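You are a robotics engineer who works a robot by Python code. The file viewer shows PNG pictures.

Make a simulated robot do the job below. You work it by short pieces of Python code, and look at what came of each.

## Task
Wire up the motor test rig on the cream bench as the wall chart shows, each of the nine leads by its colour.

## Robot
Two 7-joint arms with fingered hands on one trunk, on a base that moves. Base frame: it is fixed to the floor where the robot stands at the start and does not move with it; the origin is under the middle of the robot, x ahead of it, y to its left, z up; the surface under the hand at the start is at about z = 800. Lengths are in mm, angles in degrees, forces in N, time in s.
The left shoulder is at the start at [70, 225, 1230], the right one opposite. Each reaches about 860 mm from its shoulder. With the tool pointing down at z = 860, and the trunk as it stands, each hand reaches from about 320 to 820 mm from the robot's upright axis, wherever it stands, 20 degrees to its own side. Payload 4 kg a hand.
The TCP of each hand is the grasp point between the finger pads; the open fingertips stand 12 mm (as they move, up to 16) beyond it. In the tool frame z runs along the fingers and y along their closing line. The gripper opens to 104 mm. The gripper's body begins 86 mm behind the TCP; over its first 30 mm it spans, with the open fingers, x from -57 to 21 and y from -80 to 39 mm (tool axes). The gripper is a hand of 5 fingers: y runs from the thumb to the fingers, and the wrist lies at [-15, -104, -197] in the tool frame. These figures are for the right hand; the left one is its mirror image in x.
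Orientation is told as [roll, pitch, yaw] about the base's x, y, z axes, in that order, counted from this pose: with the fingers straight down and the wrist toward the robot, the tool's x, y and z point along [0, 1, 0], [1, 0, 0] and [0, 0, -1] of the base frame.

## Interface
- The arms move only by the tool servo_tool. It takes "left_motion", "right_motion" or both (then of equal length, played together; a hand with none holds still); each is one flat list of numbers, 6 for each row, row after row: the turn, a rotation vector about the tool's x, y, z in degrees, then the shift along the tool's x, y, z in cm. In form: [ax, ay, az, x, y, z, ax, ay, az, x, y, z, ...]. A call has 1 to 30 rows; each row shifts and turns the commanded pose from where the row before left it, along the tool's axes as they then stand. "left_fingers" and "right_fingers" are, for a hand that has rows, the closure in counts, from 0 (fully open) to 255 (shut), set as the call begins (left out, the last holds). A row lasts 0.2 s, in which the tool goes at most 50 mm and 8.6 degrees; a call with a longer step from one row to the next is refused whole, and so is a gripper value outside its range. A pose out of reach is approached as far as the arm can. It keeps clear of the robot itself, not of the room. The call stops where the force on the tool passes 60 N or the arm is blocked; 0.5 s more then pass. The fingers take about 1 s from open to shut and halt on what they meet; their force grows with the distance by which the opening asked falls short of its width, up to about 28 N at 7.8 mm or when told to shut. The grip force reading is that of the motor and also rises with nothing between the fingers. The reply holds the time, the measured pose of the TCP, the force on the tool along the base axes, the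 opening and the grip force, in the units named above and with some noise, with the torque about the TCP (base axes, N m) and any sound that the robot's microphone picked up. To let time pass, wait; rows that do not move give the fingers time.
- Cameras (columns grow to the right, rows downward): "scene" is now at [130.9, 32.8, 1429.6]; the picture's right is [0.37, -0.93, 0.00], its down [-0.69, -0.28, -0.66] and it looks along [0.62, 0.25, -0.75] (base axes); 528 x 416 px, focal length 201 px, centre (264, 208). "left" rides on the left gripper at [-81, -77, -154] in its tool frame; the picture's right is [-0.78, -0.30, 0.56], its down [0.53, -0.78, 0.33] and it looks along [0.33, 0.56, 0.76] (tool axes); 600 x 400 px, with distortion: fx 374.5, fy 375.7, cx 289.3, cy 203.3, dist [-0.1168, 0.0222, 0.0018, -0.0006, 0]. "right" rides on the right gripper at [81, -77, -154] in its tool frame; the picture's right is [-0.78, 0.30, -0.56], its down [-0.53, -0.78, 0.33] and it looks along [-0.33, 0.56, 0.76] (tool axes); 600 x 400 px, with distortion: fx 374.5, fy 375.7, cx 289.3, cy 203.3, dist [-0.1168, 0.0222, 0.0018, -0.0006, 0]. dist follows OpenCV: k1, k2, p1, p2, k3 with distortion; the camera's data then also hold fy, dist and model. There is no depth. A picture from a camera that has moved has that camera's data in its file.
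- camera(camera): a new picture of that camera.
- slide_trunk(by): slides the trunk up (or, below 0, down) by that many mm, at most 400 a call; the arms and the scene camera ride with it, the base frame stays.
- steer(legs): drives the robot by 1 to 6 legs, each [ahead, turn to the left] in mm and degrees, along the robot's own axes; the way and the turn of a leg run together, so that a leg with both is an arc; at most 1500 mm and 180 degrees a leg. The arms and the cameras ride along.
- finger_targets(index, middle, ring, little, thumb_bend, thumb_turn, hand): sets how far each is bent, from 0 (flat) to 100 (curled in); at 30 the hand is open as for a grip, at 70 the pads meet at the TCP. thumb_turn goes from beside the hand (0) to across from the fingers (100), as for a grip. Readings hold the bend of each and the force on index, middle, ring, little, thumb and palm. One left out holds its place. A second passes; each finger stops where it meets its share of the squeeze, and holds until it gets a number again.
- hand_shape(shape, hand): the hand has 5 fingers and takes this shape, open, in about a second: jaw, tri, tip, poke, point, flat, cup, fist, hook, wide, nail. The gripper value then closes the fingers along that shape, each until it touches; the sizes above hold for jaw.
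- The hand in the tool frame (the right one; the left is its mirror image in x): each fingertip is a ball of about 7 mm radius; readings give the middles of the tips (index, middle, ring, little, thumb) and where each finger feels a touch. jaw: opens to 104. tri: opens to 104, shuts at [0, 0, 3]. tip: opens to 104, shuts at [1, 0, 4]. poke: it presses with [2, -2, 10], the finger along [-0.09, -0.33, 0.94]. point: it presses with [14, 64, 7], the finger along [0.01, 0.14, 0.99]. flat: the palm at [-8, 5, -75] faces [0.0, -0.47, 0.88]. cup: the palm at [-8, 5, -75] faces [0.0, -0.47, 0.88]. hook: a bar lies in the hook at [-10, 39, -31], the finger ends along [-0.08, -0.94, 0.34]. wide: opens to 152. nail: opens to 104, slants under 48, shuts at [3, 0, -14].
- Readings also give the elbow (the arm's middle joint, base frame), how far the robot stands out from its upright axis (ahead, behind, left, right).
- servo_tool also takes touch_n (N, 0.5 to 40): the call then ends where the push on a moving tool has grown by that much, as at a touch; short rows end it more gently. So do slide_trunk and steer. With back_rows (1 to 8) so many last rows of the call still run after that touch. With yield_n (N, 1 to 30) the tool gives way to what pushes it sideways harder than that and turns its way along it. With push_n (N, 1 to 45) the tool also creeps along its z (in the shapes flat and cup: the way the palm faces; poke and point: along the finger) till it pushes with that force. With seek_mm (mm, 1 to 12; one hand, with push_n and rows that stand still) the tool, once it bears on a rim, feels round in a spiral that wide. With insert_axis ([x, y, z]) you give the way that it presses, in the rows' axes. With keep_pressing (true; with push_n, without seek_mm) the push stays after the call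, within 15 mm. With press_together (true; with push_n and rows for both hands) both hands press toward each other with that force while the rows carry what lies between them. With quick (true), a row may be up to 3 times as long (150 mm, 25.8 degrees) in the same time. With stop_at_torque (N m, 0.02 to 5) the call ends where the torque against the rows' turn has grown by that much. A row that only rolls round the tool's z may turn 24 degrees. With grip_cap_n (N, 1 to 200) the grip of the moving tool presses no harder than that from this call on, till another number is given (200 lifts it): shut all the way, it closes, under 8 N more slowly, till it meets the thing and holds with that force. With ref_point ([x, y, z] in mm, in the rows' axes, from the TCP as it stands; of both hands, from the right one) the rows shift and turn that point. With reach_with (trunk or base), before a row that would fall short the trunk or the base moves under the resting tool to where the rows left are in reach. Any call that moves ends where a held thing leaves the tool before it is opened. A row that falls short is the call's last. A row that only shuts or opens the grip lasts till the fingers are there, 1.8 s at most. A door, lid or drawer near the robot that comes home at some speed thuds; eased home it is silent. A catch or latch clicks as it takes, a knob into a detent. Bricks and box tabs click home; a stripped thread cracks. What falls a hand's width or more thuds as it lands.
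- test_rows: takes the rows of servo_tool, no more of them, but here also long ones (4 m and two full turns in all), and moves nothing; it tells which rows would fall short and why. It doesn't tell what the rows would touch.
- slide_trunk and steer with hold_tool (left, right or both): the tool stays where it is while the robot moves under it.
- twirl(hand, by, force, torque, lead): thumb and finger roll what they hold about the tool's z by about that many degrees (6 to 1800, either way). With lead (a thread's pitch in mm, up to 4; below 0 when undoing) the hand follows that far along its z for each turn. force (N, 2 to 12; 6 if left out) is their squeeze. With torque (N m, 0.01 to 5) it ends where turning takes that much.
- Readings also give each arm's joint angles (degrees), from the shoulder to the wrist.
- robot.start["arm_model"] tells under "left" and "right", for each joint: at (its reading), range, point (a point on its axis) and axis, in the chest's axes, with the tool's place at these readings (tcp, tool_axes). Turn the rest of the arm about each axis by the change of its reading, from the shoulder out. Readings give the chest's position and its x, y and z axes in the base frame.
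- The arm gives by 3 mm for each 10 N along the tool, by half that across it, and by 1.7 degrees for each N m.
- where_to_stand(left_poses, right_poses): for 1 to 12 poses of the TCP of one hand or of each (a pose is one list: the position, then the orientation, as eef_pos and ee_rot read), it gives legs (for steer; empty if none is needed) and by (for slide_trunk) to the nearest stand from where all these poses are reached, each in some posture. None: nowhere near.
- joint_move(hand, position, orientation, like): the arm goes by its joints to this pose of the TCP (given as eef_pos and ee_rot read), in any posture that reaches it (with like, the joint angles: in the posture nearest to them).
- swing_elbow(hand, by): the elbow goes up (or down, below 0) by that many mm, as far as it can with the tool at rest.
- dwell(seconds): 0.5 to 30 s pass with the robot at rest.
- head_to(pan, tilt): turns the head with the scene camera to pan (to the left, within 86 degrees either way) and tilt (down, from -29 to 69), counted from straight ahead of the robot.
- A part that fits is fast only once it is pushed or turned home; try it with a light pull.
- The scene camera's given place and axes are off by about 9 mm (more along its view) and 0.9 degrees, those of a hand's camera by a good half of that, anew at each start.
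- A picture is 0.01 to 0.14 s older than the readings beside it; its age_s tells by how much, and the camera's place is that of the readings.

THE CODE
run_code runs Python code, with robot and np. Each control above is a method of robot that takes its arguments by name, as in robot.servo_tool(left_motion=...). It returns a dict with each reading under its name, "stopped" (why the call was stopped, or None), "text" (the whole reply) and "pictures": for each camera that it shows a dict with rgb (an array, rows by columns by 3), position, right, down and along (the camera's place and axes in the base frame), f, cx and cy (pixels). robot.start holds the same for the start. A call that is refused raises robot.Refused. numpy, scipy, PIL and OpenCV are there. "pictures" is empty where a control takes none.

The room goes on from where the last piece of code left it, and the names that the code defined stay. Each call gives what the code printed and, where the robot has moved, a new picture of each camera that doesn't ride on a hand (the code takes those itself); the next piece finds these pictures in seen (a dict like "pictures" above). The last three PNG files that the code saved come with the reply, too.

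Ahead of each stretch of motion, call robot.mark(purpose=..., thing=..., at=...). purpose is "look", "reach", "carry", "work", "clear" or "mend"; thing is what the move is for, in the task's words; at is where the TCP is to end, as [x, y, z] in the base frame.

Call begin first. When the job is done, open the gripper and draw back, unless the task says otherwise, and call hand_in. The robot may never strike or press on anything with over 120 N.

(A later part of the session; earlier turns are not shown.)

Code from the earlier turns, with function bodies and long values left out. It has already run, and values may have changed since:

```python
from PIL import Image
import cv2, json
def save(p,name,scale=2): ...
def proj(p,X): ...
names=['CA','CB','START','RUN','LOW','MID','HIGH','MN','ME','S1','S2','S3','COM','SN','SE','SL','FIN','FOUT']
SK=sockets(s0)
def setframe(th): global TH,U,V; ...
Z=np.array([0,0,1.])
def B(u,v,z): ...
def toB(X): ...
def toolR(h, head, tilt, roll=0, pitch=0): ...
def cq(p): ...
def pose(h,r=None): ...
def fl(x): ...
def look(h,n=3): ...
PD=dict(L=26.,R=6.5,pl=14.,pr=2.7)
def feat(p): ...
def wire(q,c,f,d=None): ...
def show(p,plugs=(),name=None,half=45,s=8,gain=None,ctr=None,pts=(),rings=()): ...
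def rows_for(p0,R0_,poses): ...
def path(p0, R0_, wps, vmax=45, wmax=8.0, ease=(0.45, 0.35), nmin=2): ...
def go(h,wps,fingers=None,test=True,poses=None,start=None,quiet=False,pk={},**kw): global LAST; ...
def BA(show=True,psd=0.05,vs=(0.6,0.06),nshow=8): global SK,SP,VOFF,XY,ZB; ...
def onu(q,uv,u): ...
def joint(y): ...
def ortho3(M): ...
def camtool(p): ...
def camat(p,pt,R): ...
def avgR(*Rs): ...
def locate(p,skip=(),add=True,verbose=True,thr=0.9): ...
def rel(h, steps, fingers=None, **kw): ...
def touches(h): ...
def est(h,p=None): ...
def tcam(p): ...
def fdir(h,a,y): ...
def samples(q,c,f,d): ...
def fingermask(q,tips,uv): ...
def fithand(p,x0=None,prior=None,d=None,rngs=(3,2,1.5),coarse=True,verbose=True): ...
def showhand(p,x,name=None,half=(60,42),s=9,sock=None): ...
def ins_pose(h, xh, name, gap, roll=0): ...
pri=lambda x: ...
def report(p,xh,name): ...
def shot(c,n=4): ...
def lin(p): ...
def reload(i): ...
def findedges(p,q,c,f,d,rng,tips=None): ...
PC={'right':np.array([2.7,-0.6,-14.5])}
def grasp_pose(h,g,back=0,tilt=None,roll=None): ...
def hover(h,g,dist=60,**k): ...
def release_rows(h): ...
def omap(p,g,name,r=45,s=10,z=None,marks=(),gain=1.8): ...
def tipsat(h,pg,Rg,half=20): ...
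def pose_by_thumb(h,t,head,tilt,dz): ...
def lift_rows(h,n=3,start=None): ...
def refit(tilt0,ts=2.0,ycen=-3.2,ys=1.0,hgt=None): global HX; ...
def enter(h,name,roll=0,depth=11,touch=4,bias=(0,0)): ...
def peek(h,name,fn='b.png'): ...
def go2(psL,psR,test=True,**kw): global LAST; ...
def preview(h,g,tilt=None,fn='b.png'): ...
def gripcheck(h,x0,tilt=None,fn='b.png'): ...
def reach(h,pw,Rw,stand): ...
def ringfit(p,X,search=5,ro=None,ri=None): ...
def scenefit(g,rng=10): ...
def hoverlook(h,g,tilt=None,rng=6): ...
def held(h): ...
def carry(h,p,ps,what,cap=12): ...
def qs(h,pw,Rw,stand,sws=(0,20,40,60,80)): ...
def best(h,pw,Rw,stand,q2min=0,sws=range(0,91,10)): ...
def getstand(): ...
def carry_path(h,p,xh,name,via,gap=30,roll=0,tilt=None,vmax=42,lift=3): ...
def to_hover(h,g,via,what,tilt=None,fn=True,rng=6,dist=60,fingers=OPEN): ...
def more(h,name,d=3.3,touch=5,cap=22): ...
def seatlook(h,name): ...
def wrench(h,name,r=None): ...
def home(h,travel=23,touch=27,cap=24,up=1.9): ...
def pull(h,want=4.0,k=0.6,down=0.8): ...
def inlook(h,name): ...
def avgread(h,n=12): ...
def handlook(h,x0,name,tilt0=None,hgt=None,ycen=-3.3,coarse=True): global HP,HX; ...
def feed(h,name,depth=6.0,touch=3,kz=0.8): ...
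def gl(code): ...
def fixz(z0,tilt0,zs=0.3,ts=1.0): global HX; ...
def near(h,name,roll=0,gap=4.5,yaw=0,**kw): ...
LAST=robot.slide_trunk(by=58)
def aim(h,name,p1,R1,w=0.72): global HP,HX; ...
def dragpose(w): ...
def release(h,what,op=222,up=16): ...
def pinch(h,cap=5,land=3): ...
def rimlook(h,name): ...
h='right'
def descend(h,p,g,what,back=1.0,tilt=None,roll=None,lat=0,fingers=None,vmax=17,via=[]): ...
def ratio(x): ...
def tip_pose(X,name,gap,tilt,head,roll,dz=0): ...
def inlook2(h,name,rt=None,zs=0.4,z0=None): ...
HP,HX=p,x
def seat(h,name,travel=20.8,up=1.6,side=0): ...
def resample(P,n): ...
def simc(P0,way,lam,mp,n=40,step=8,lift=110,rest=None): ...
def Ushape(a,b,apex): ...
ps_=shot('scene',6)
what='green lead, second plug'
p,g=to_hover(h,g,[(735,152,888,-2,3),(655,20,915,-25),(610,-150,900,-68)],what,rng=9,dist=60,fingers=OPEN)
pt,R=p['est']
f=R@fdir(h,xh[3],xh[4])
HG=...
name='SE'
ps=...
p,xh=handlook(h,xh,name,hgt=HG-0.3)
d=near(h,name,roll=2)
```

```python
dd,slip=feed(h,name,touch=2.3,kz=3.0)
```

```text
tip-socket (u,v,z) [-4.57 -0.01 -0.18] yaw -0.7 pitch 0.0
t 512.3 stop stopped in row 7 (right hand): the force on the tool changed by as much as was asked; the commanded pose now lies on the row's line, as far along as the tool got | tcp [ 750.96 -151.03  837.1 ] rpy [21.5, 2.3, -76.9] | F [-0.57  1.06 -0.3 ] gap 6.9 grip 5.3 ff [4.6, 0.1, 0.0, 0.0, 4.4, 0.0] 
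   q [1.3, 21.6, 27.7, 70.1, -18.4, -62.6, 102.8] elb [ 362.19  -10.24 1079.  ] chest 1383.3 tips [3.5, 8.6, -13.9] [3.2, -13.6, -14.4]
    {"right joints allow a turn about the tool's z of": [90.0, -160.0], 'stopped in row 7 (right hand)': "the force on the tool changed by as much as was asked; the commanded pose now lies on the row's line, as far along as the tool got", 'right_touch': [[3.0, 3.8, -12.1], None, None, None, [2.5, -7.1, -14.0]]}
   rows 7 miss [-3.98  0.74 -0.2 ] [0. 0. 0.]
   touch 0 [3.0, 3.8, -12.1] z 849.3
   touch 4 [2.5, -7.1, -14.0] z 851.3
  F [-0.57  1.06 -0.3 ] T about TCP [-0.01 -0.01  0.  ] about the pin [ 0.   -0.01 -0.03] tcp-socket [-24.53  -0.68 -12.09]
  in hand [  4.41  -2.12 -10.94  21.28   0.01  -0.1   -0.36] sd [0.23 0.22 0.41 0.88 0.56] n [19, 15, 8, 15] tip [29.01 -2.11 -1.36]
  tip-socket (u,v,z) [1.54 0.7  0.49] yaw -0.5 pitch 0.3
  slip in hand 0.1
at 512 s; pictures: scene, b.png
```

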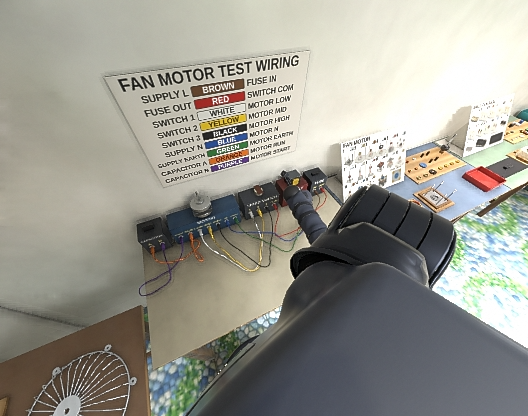

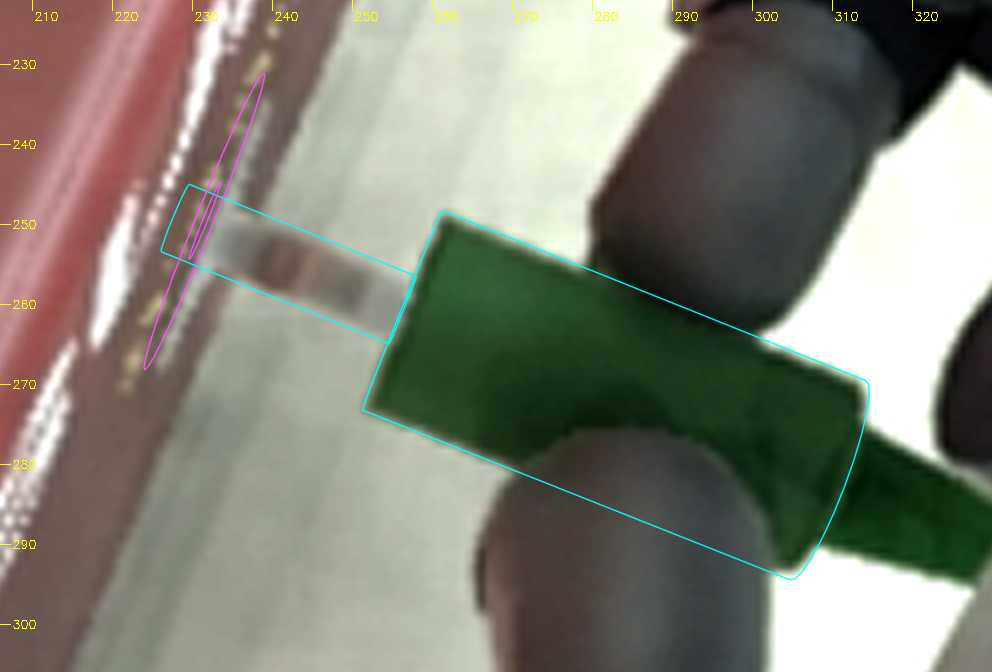

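```python
ok=seat(h,name,21.3,1.7,side=0.3); print(ok)
```

```text
grip 22.6
   touch 0 [2.7, 3.6, -9.0] z 845.7
   touch 4 [2.8, -6.6, -10.8] z 847.8
  F [-4.34 -0.9   1.3 ] T about TCP [-0.04 -0.06  0.04] about the pin [-0.05  0.03  0.06] tcp-socket [-23.29  -1.09 -12.69]
t 515.7 stop None | tcp [ 766.53 -151.31  839.4 ] rpy [21.2, 1.9, -77.0] | F [-15.78   1.56   2.4 ] gap 5.1 grip 23.9 ff [22.3, 0.1, 0.0, 0.0, 28.5, 0.1] 
   q [5.1, 22.8, 26.8, 65.3, -19.4, -62.1, 102.6] elb [ 386.81   -4.59 1085.  ] chest 1384.5 tips [3.5, 8.6, -13.9] [0.1, -11.0, -15.4]
    {"right joints allow a turn about the tool's z of": [70.0, -150.0], 'heard': 'snap', 'right_touch': [[1.8, 4.1, -9.6], None, None, None, [2.3, -6.7, -11.4]]}
   rows 10 miss [-6.97  0.13  1.2 ] [-0.38  0.32 -0.09]
   touch 0 [1.8, 4.1, -9.6] z 848.9
   touch 4 [2.3, -6.7, -11.4] z 851.1
  F [-15.78   1.56   2.4 ] T about TCP [ 0.09 -0.14  0.06] about the pin [0.1  0.04 0.03] tcp-socket [-8.95 -0.96 -9.79]
t 517.1 stop None | tcp [ 762.92 -150.95  840.1 ] rpy [21.5, 1.9, -76.7] | F [ 3.58 -2.21  0.5 ] gap 3.6 grip 23.9 ff [20.8, 0.0, 0.0, 0.0, 25.9, 0.0] 
   q [3.6, 22.2, 27.3, 67.6, -19.2, -62.2, 102.5] elb [ 377.3    -3.52 1083.5 ] chest 1384.0 tips [3.3, 8.7, -12.5] [2.1, -11.0, -15.0]
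    {"right joints allow a turn about the tool's z of": [90.0, -150.0], 'left_mean force': [-0.16, -0.19, -0.21], 'right_mean force': [2.92, -1.35, 1.25], 'right_touch': [[3.2, 4.0, -9.9], None, None, None, [2.6, -7.0, -11.4]]}
   rows 5 miss [8.84 0.36 1.5 ] [ 0.07 -0.29  0.29]
  pull 2.5 N
True
at 517 s; pictures: scene, b.png, a.png
```

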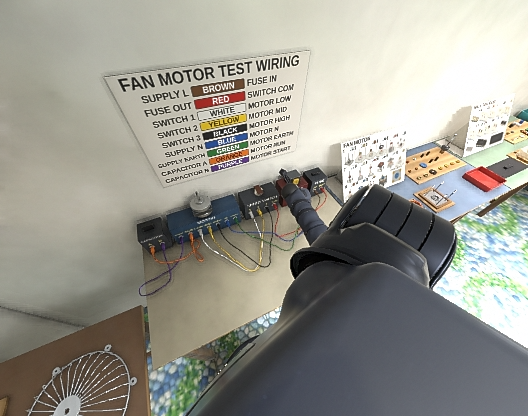

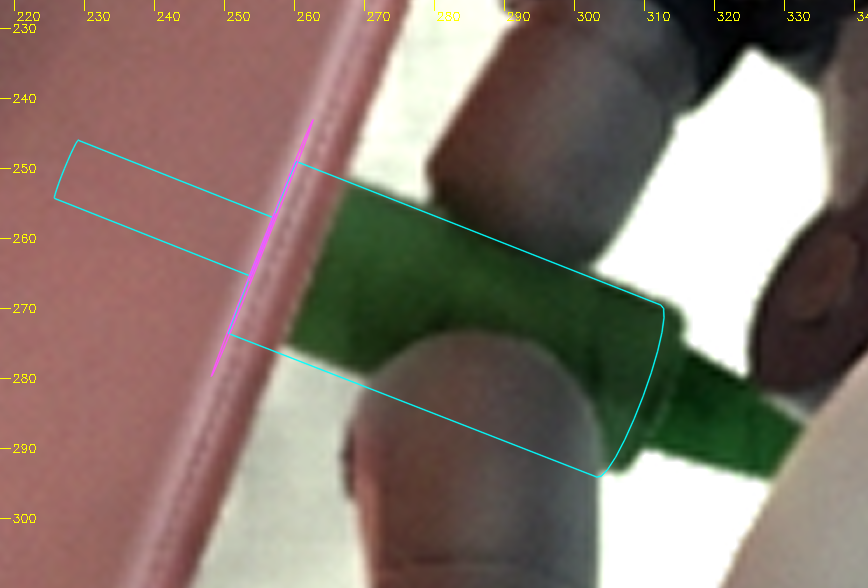

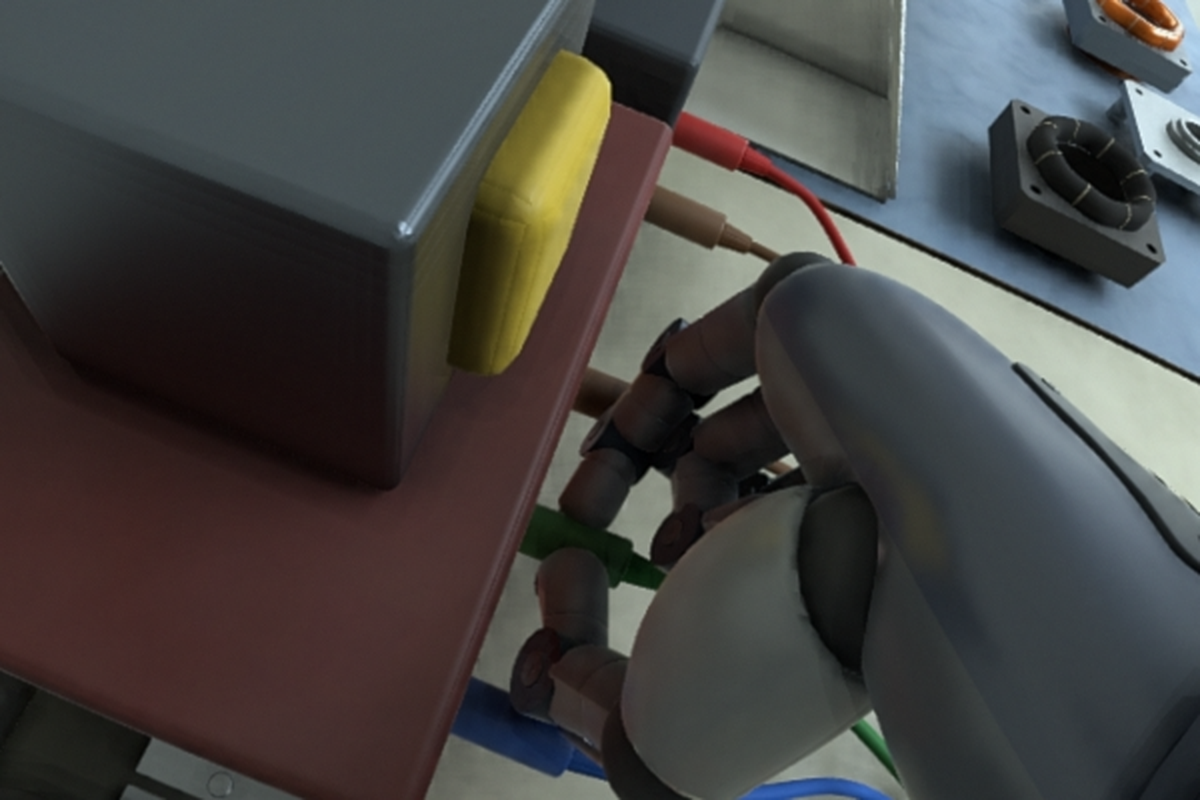

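```python
release(h,what)
p=look(h,2); pt,R=locate(p,skip=names)
from matplotlib.path import Path as MP
```

```text
t 518.4 stop None | tcp [ 758.4  -150.88  855.2 ] rpy [21.5, 1.7, -76.8] | F [ 0.32 -1.21 -0.2 ] gap 13.5 grip 0.0 ff [0.0, 0.0, 0.1, 0.1, 0.1, 0.0] 
   q [2.2, 21.9, 28.1, 71.9, -18.5, -65.2, 101.1] elb [ 368.97   -5.61 1084.  ] chest 1383.6 tips [3.2, 14.9, -13.4] [2.2, -15.0, -14.6]
    {"right joints allow a turn about the tool's z of": [100.0, -170.0]}
   rows 4 miss [-1.27  1.07 -1.46] [-0.19 -0.05 -0.1 ]
Traceback (most recent call last):
  File "code257", line 3, in <module>
    from matplotlib.path import Path as MP
ModuleNotFoundError: No module named 'matplotlib'
at 518 s; pictures: scene
```

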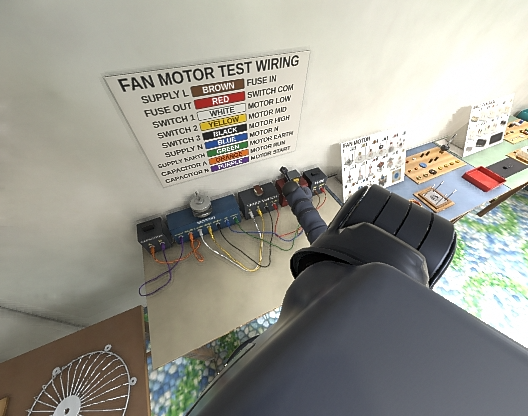

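```python
poly=np.array([[240,400],[240,300],[280,230],[300,150],[345,120],[410,120],[520,185],[600,265],[600,400]],np.int32)
hm=np.zeros((400,600),np.uint8); cv2.fillPoly(hm,[poly],1)
SKn=list(SK.keys()); res=[]
for u_ in (480,520,560,600):
  for v_ in (-100,0,60,120,200):
    for z_ in (930,980,1030):
      for hd in (20,40,60,80,95):
        R_=toolR(h,hd,22,0); q=cq(camat(p,B(u_,v_,z_),R_)); X=np.array([SK[k]-U*12 for k in SKn]); uv=proj(q,X)
        front=(X-q['position'])@q['along']>0.55*np.linalg.norm(X-q['position'],axis=1)
        ok=front&(uv[:,0]>15)&(uv[:,0]<585)&(uv[:,1]>15)&(uv[:,1]<385)
        vis=[k for k,o,a in zip(SKn,ok,uv) if o and not hm[int(a[1]),int(a[0])]]
        res.append((len(vis),-np.linalg.norm(X-q['position'],axis=1).mean(),u_,v_,z_,hd,vis))
res.sort(reverse=True)
for r_ in res[:8]: print(r_[0],round(-r_[1]),r_[2:6],[k for k in SKn if k not in r_[6]])
for hd in (20,40,60):
    r_=[x for x in res if x[5]==hd][0]; print(r_[0],round(-r_[1]),r_[2:6],[k for k in SKn if k not in r_[6]])
```

```text
16 525 (480, 200, 980, 60) ['CA', 'CB']
16 555 (480, 200, 1030, 60) ['CA', 'CB']
15 445 (560, 200, 930, 60) ['CA', 'CB', 'START']
15 470 (520, 200, 930, 60) ['CA', 'CB', 'START']
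15 497 (480, 200, 930, 60) ['CA', 'CB', 'START']
15 499 (520, 200, 980, 60) ['CA', 'CB', 'START']
15 520 (480, 120, 980, 80) ['CA', 'CB', 'COM']
15 529 (480, 200, 980, 80) ['S2', 'FIN', 'FOUT']
13 441 (600, 200, 980, 20) ['CA', 'CB', 'START', 'RUN', 'LOW']
14 449 (600, 200, 980, 40) ['CA', 'CB', 'START', 'RUN']
16 525 (480, 200, 980, 60) ['CA', 'CB']
at 518 s; pictures: none, as the robot has not moved
```

```python
pe,Re=B(500,195,985),toolR(h,60,22,0)
robot.mark(purpose='clear',thing='motor test rig',at=fl(pe))
pt,R=pose(h)
ps=path(pt,R,[(B(735,-142,892),toolR(h,2,22,1)),(B(640,-20,960),toolR(h,25,22,0)),(pe,Re)],ease=(0.45,0.3))
print(len(ps),[toB(a) for a,b in ps[:4]],robot.test_rows(right_motion=rows_for(pt,R,ps))['text'].split('\n')[0])
r=go(h,None,poses=ps[:2],test=False,quiet=True)
r=go(h,None,poses=ps[2:],start=ps[1],test=False,fingers=0,grip_cap_n=200)
p=look(h,10); pt,R=locate(p,skip=names); save(p,'a.png',2.5)
ps_=shot('scene',8); Image.fromarray(cv2.resize(np.clip(ps_['rgb'][40:310,95:345],0,255).astype(np.uint8),None,fx=5,fy=5,interpolation=cv2.INTER_CUBIC)).save('b.png')
```

```text
13 [array([ 749.26, -148.  ,  871.66]), array([ 728.87, -138.72,  898.16]), array([ 703.63, -114.47,  921.62]), array([681.26, -83.1 , 939.07])] every row is in reach
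t 522.0 stop None | tcp [500.81 196.92 986.1 ] rpy [22.1, -0.1, -16.6] | F [ 0.61 -0.04  0.1 ] gap 98.5 grip 0.0 ff [0.0, 0.1, 0.1, 0.1, 0.0, 0.1] 
   q [-38.4, 13.9, -14.7, 142.2, -30.8, -73.8, 84.7] elb [ 152.37  -45.9  1121.2 ] chest 1383.2 tips [0.6, 57.8, 1.7] [0.5, -59.2, 1.6]
    {"right joints allow a turn about the tool's z of": [30.0, -330.0]}
   rows 11 miss [0.81 1.92 1.1 ] [ 0.07 -0.12 -0.23]
Traceback (most recent call last):
  File "code259", line 8, in <module>
    p=look(h,10); pt,R=locate(p,skip=names); save(p,'a.png',2.5)
                                             ~~~~^^^^^^^^^^^^^^^
  File "code1", line 7, in save
    if scale!=1: im=im.resize((im.width*scale,im.height*scale),Image.LANCZOS)
                    ~~~~~~~~~^^^^^^^^^^^^^^^^^^^^^^^^^^^^^^^^^^^^^^^^^^^^^^^^
TypeError: 'float' object cannot be interpreted as an integer
at 522 s; pictures: scene
```

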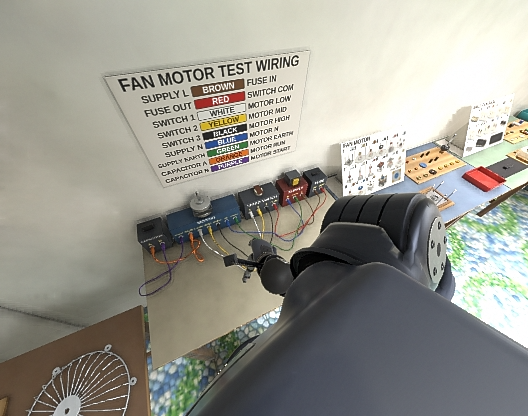

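```python
p=look(h,12); pt,R=locate(p,skip=names)
Image.fromarray(cv2.resize(np.clip(p['rgbf']*1.3,0,255).astype(np.uint8),None,fx=2.5,fy=2.5,interpolation=cv2.INTER_CUBIC)).save('a.png')
ps_=shot('scene',8); Image.fromarray(cv2.resize(np.clip(ps_['rgb'][40:310,95:345],0,255).astype(np.uint8),None,fx=5,fy=5,interpolation=cv2.INTER_CUBIC)).save('b.png')
q=cq(p); tiles=[]
for k in SKn:
    c=proj(q,SK[k]-U*12)
    if not(5<c[0]<595 and 5<c[1]<395): continue
    s=6; M=np.array([[s,0,-(c[0]-22)*s],[0,s,-(c[1]-22)*s]],np.float32)
    im=cv2.warpAffine(np.clip(p['rgbf']*1.6,0,255).astype(np.uint8),M,(44*s,44*s),flags=cv2.INTER_CUBIC)
    for du in (0,-PD['L']):
        t=np.linspace(0,2*np.pi,40); X=SK[k]+U*du+np.outer(np.cos(t),V)*PD['R']+np.outer(np.sin(t),Z)*PD['R']
        uv=(proj(q,X)-c+22)*s; cv2.polylines(im,[uv.astype(np.int32)],True,(255,0,255),1)
    cv2.putText(im,k,(4,16),0,0.6,(0,255,255),2); tiles.append(im)
while len(tiles)%6: tiles.append(np.zeros_like(tiles[0]))
Image.fromarray(np.vstack([np.hstack(tiles[i:i+6]) for i in range(0,len(tiles),6)])).save('c.png')
```

```text
at 522 s; pictures: a.png, b.png, c.png
```

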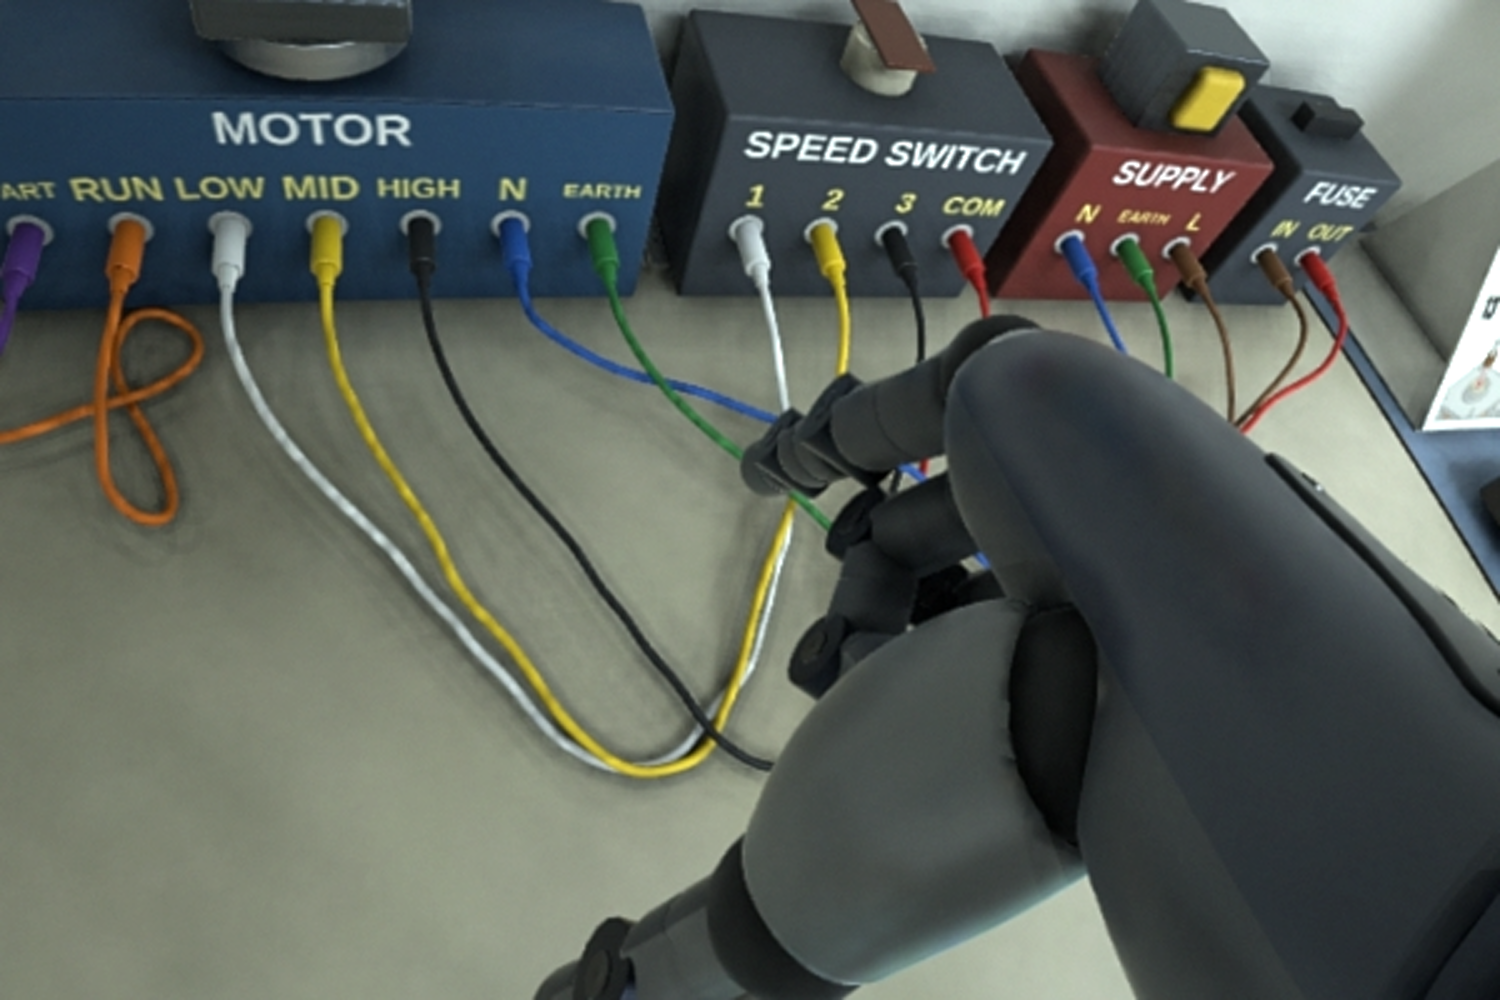

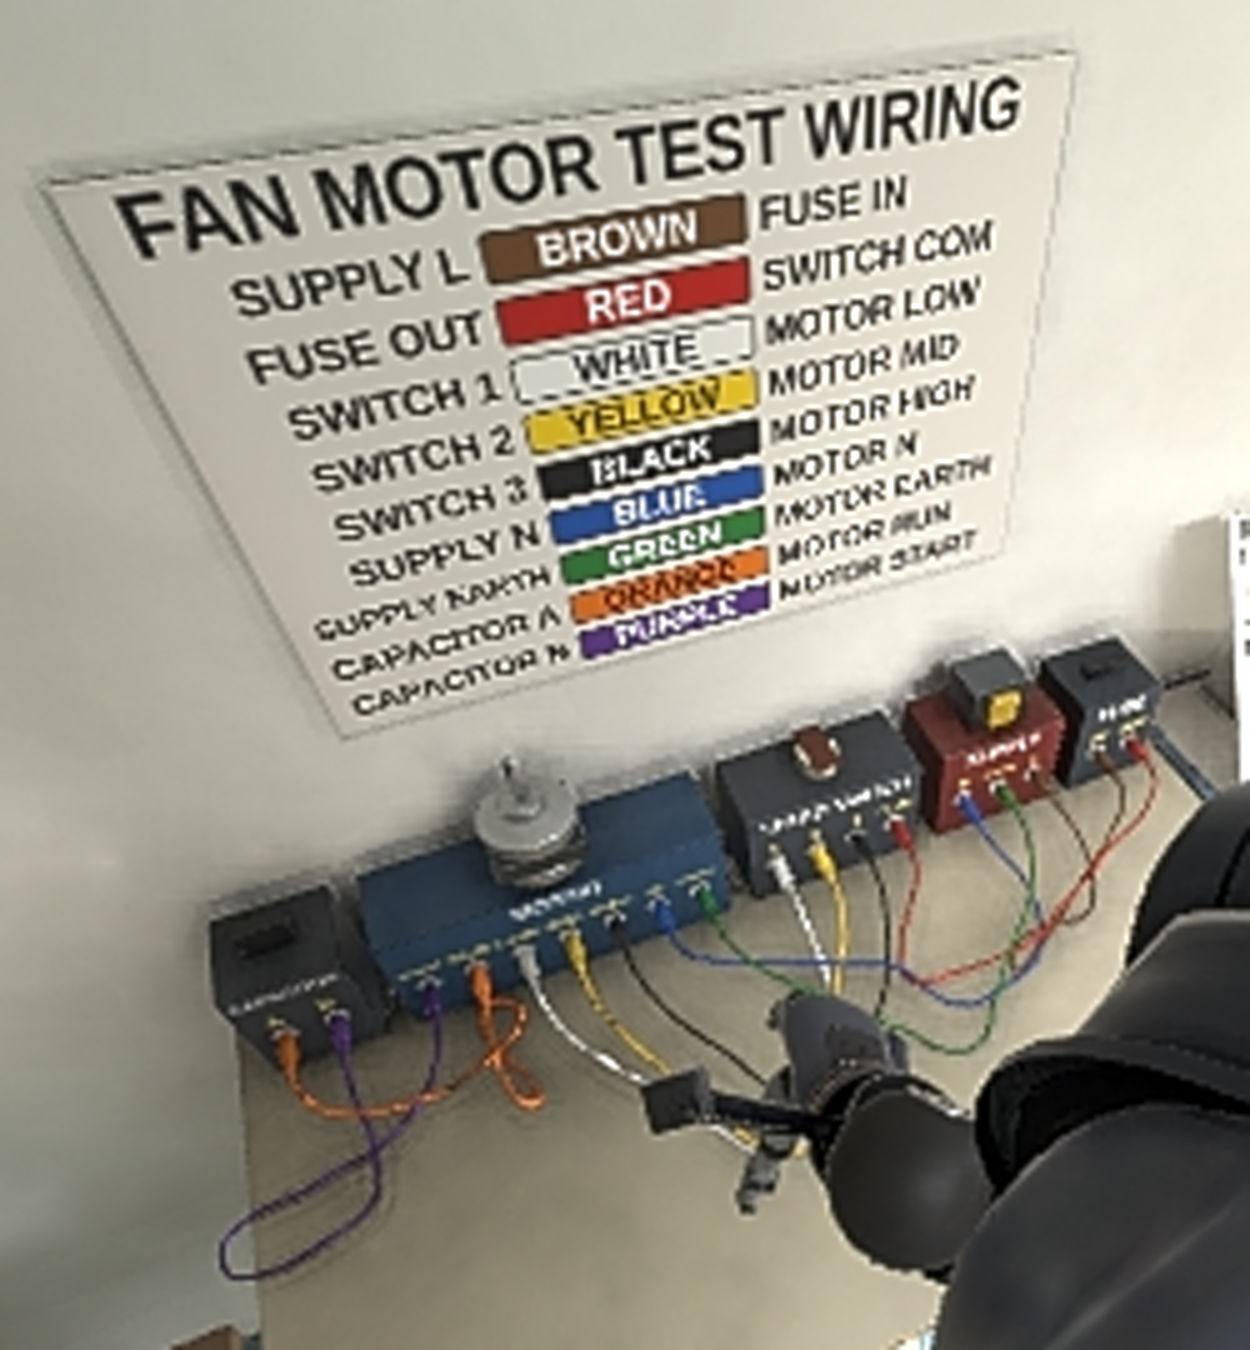

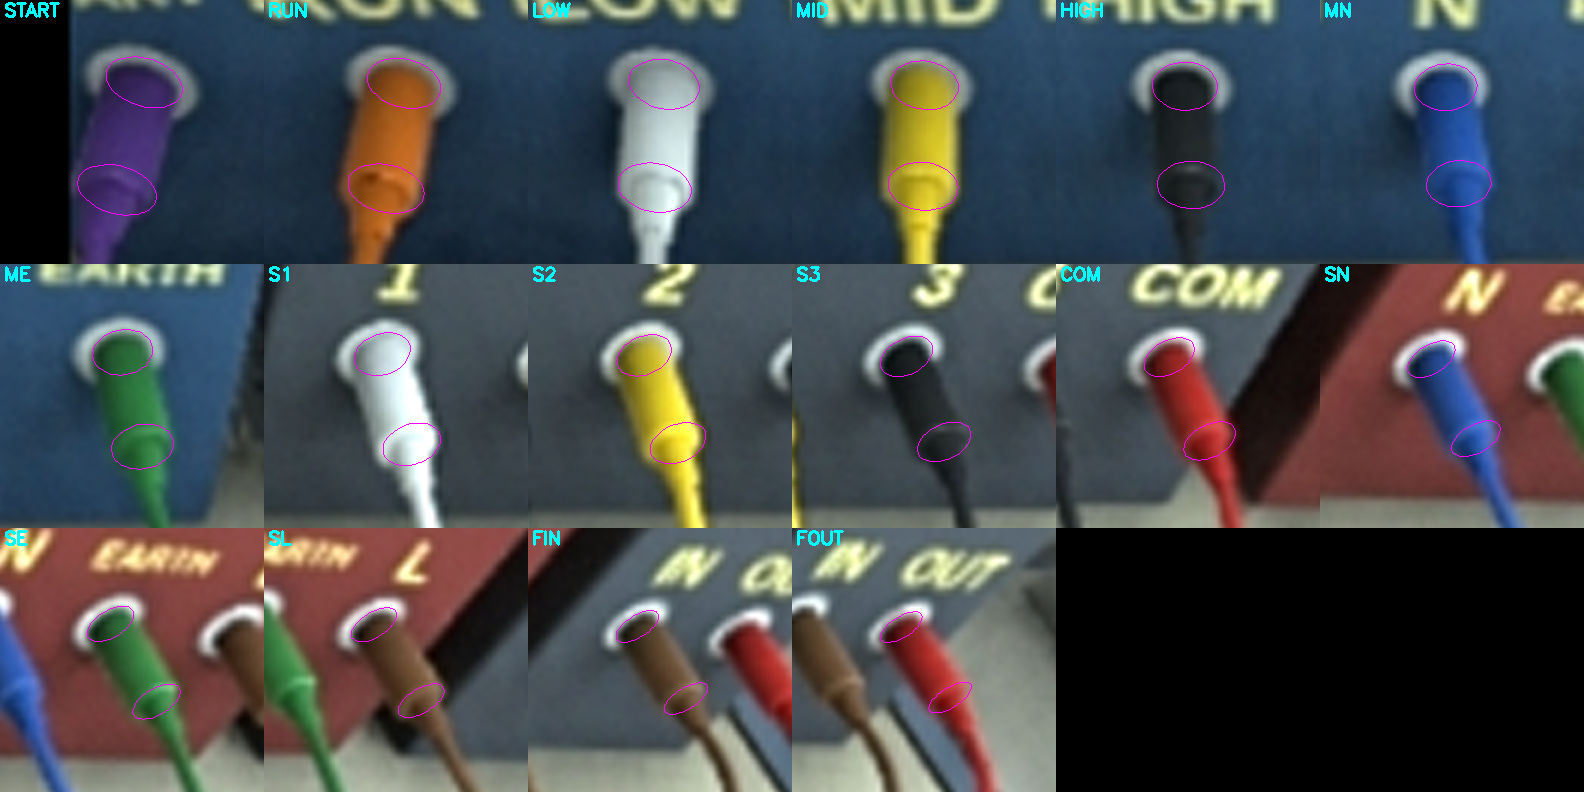

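Request:
hand_in()

```text
Handed in.
```

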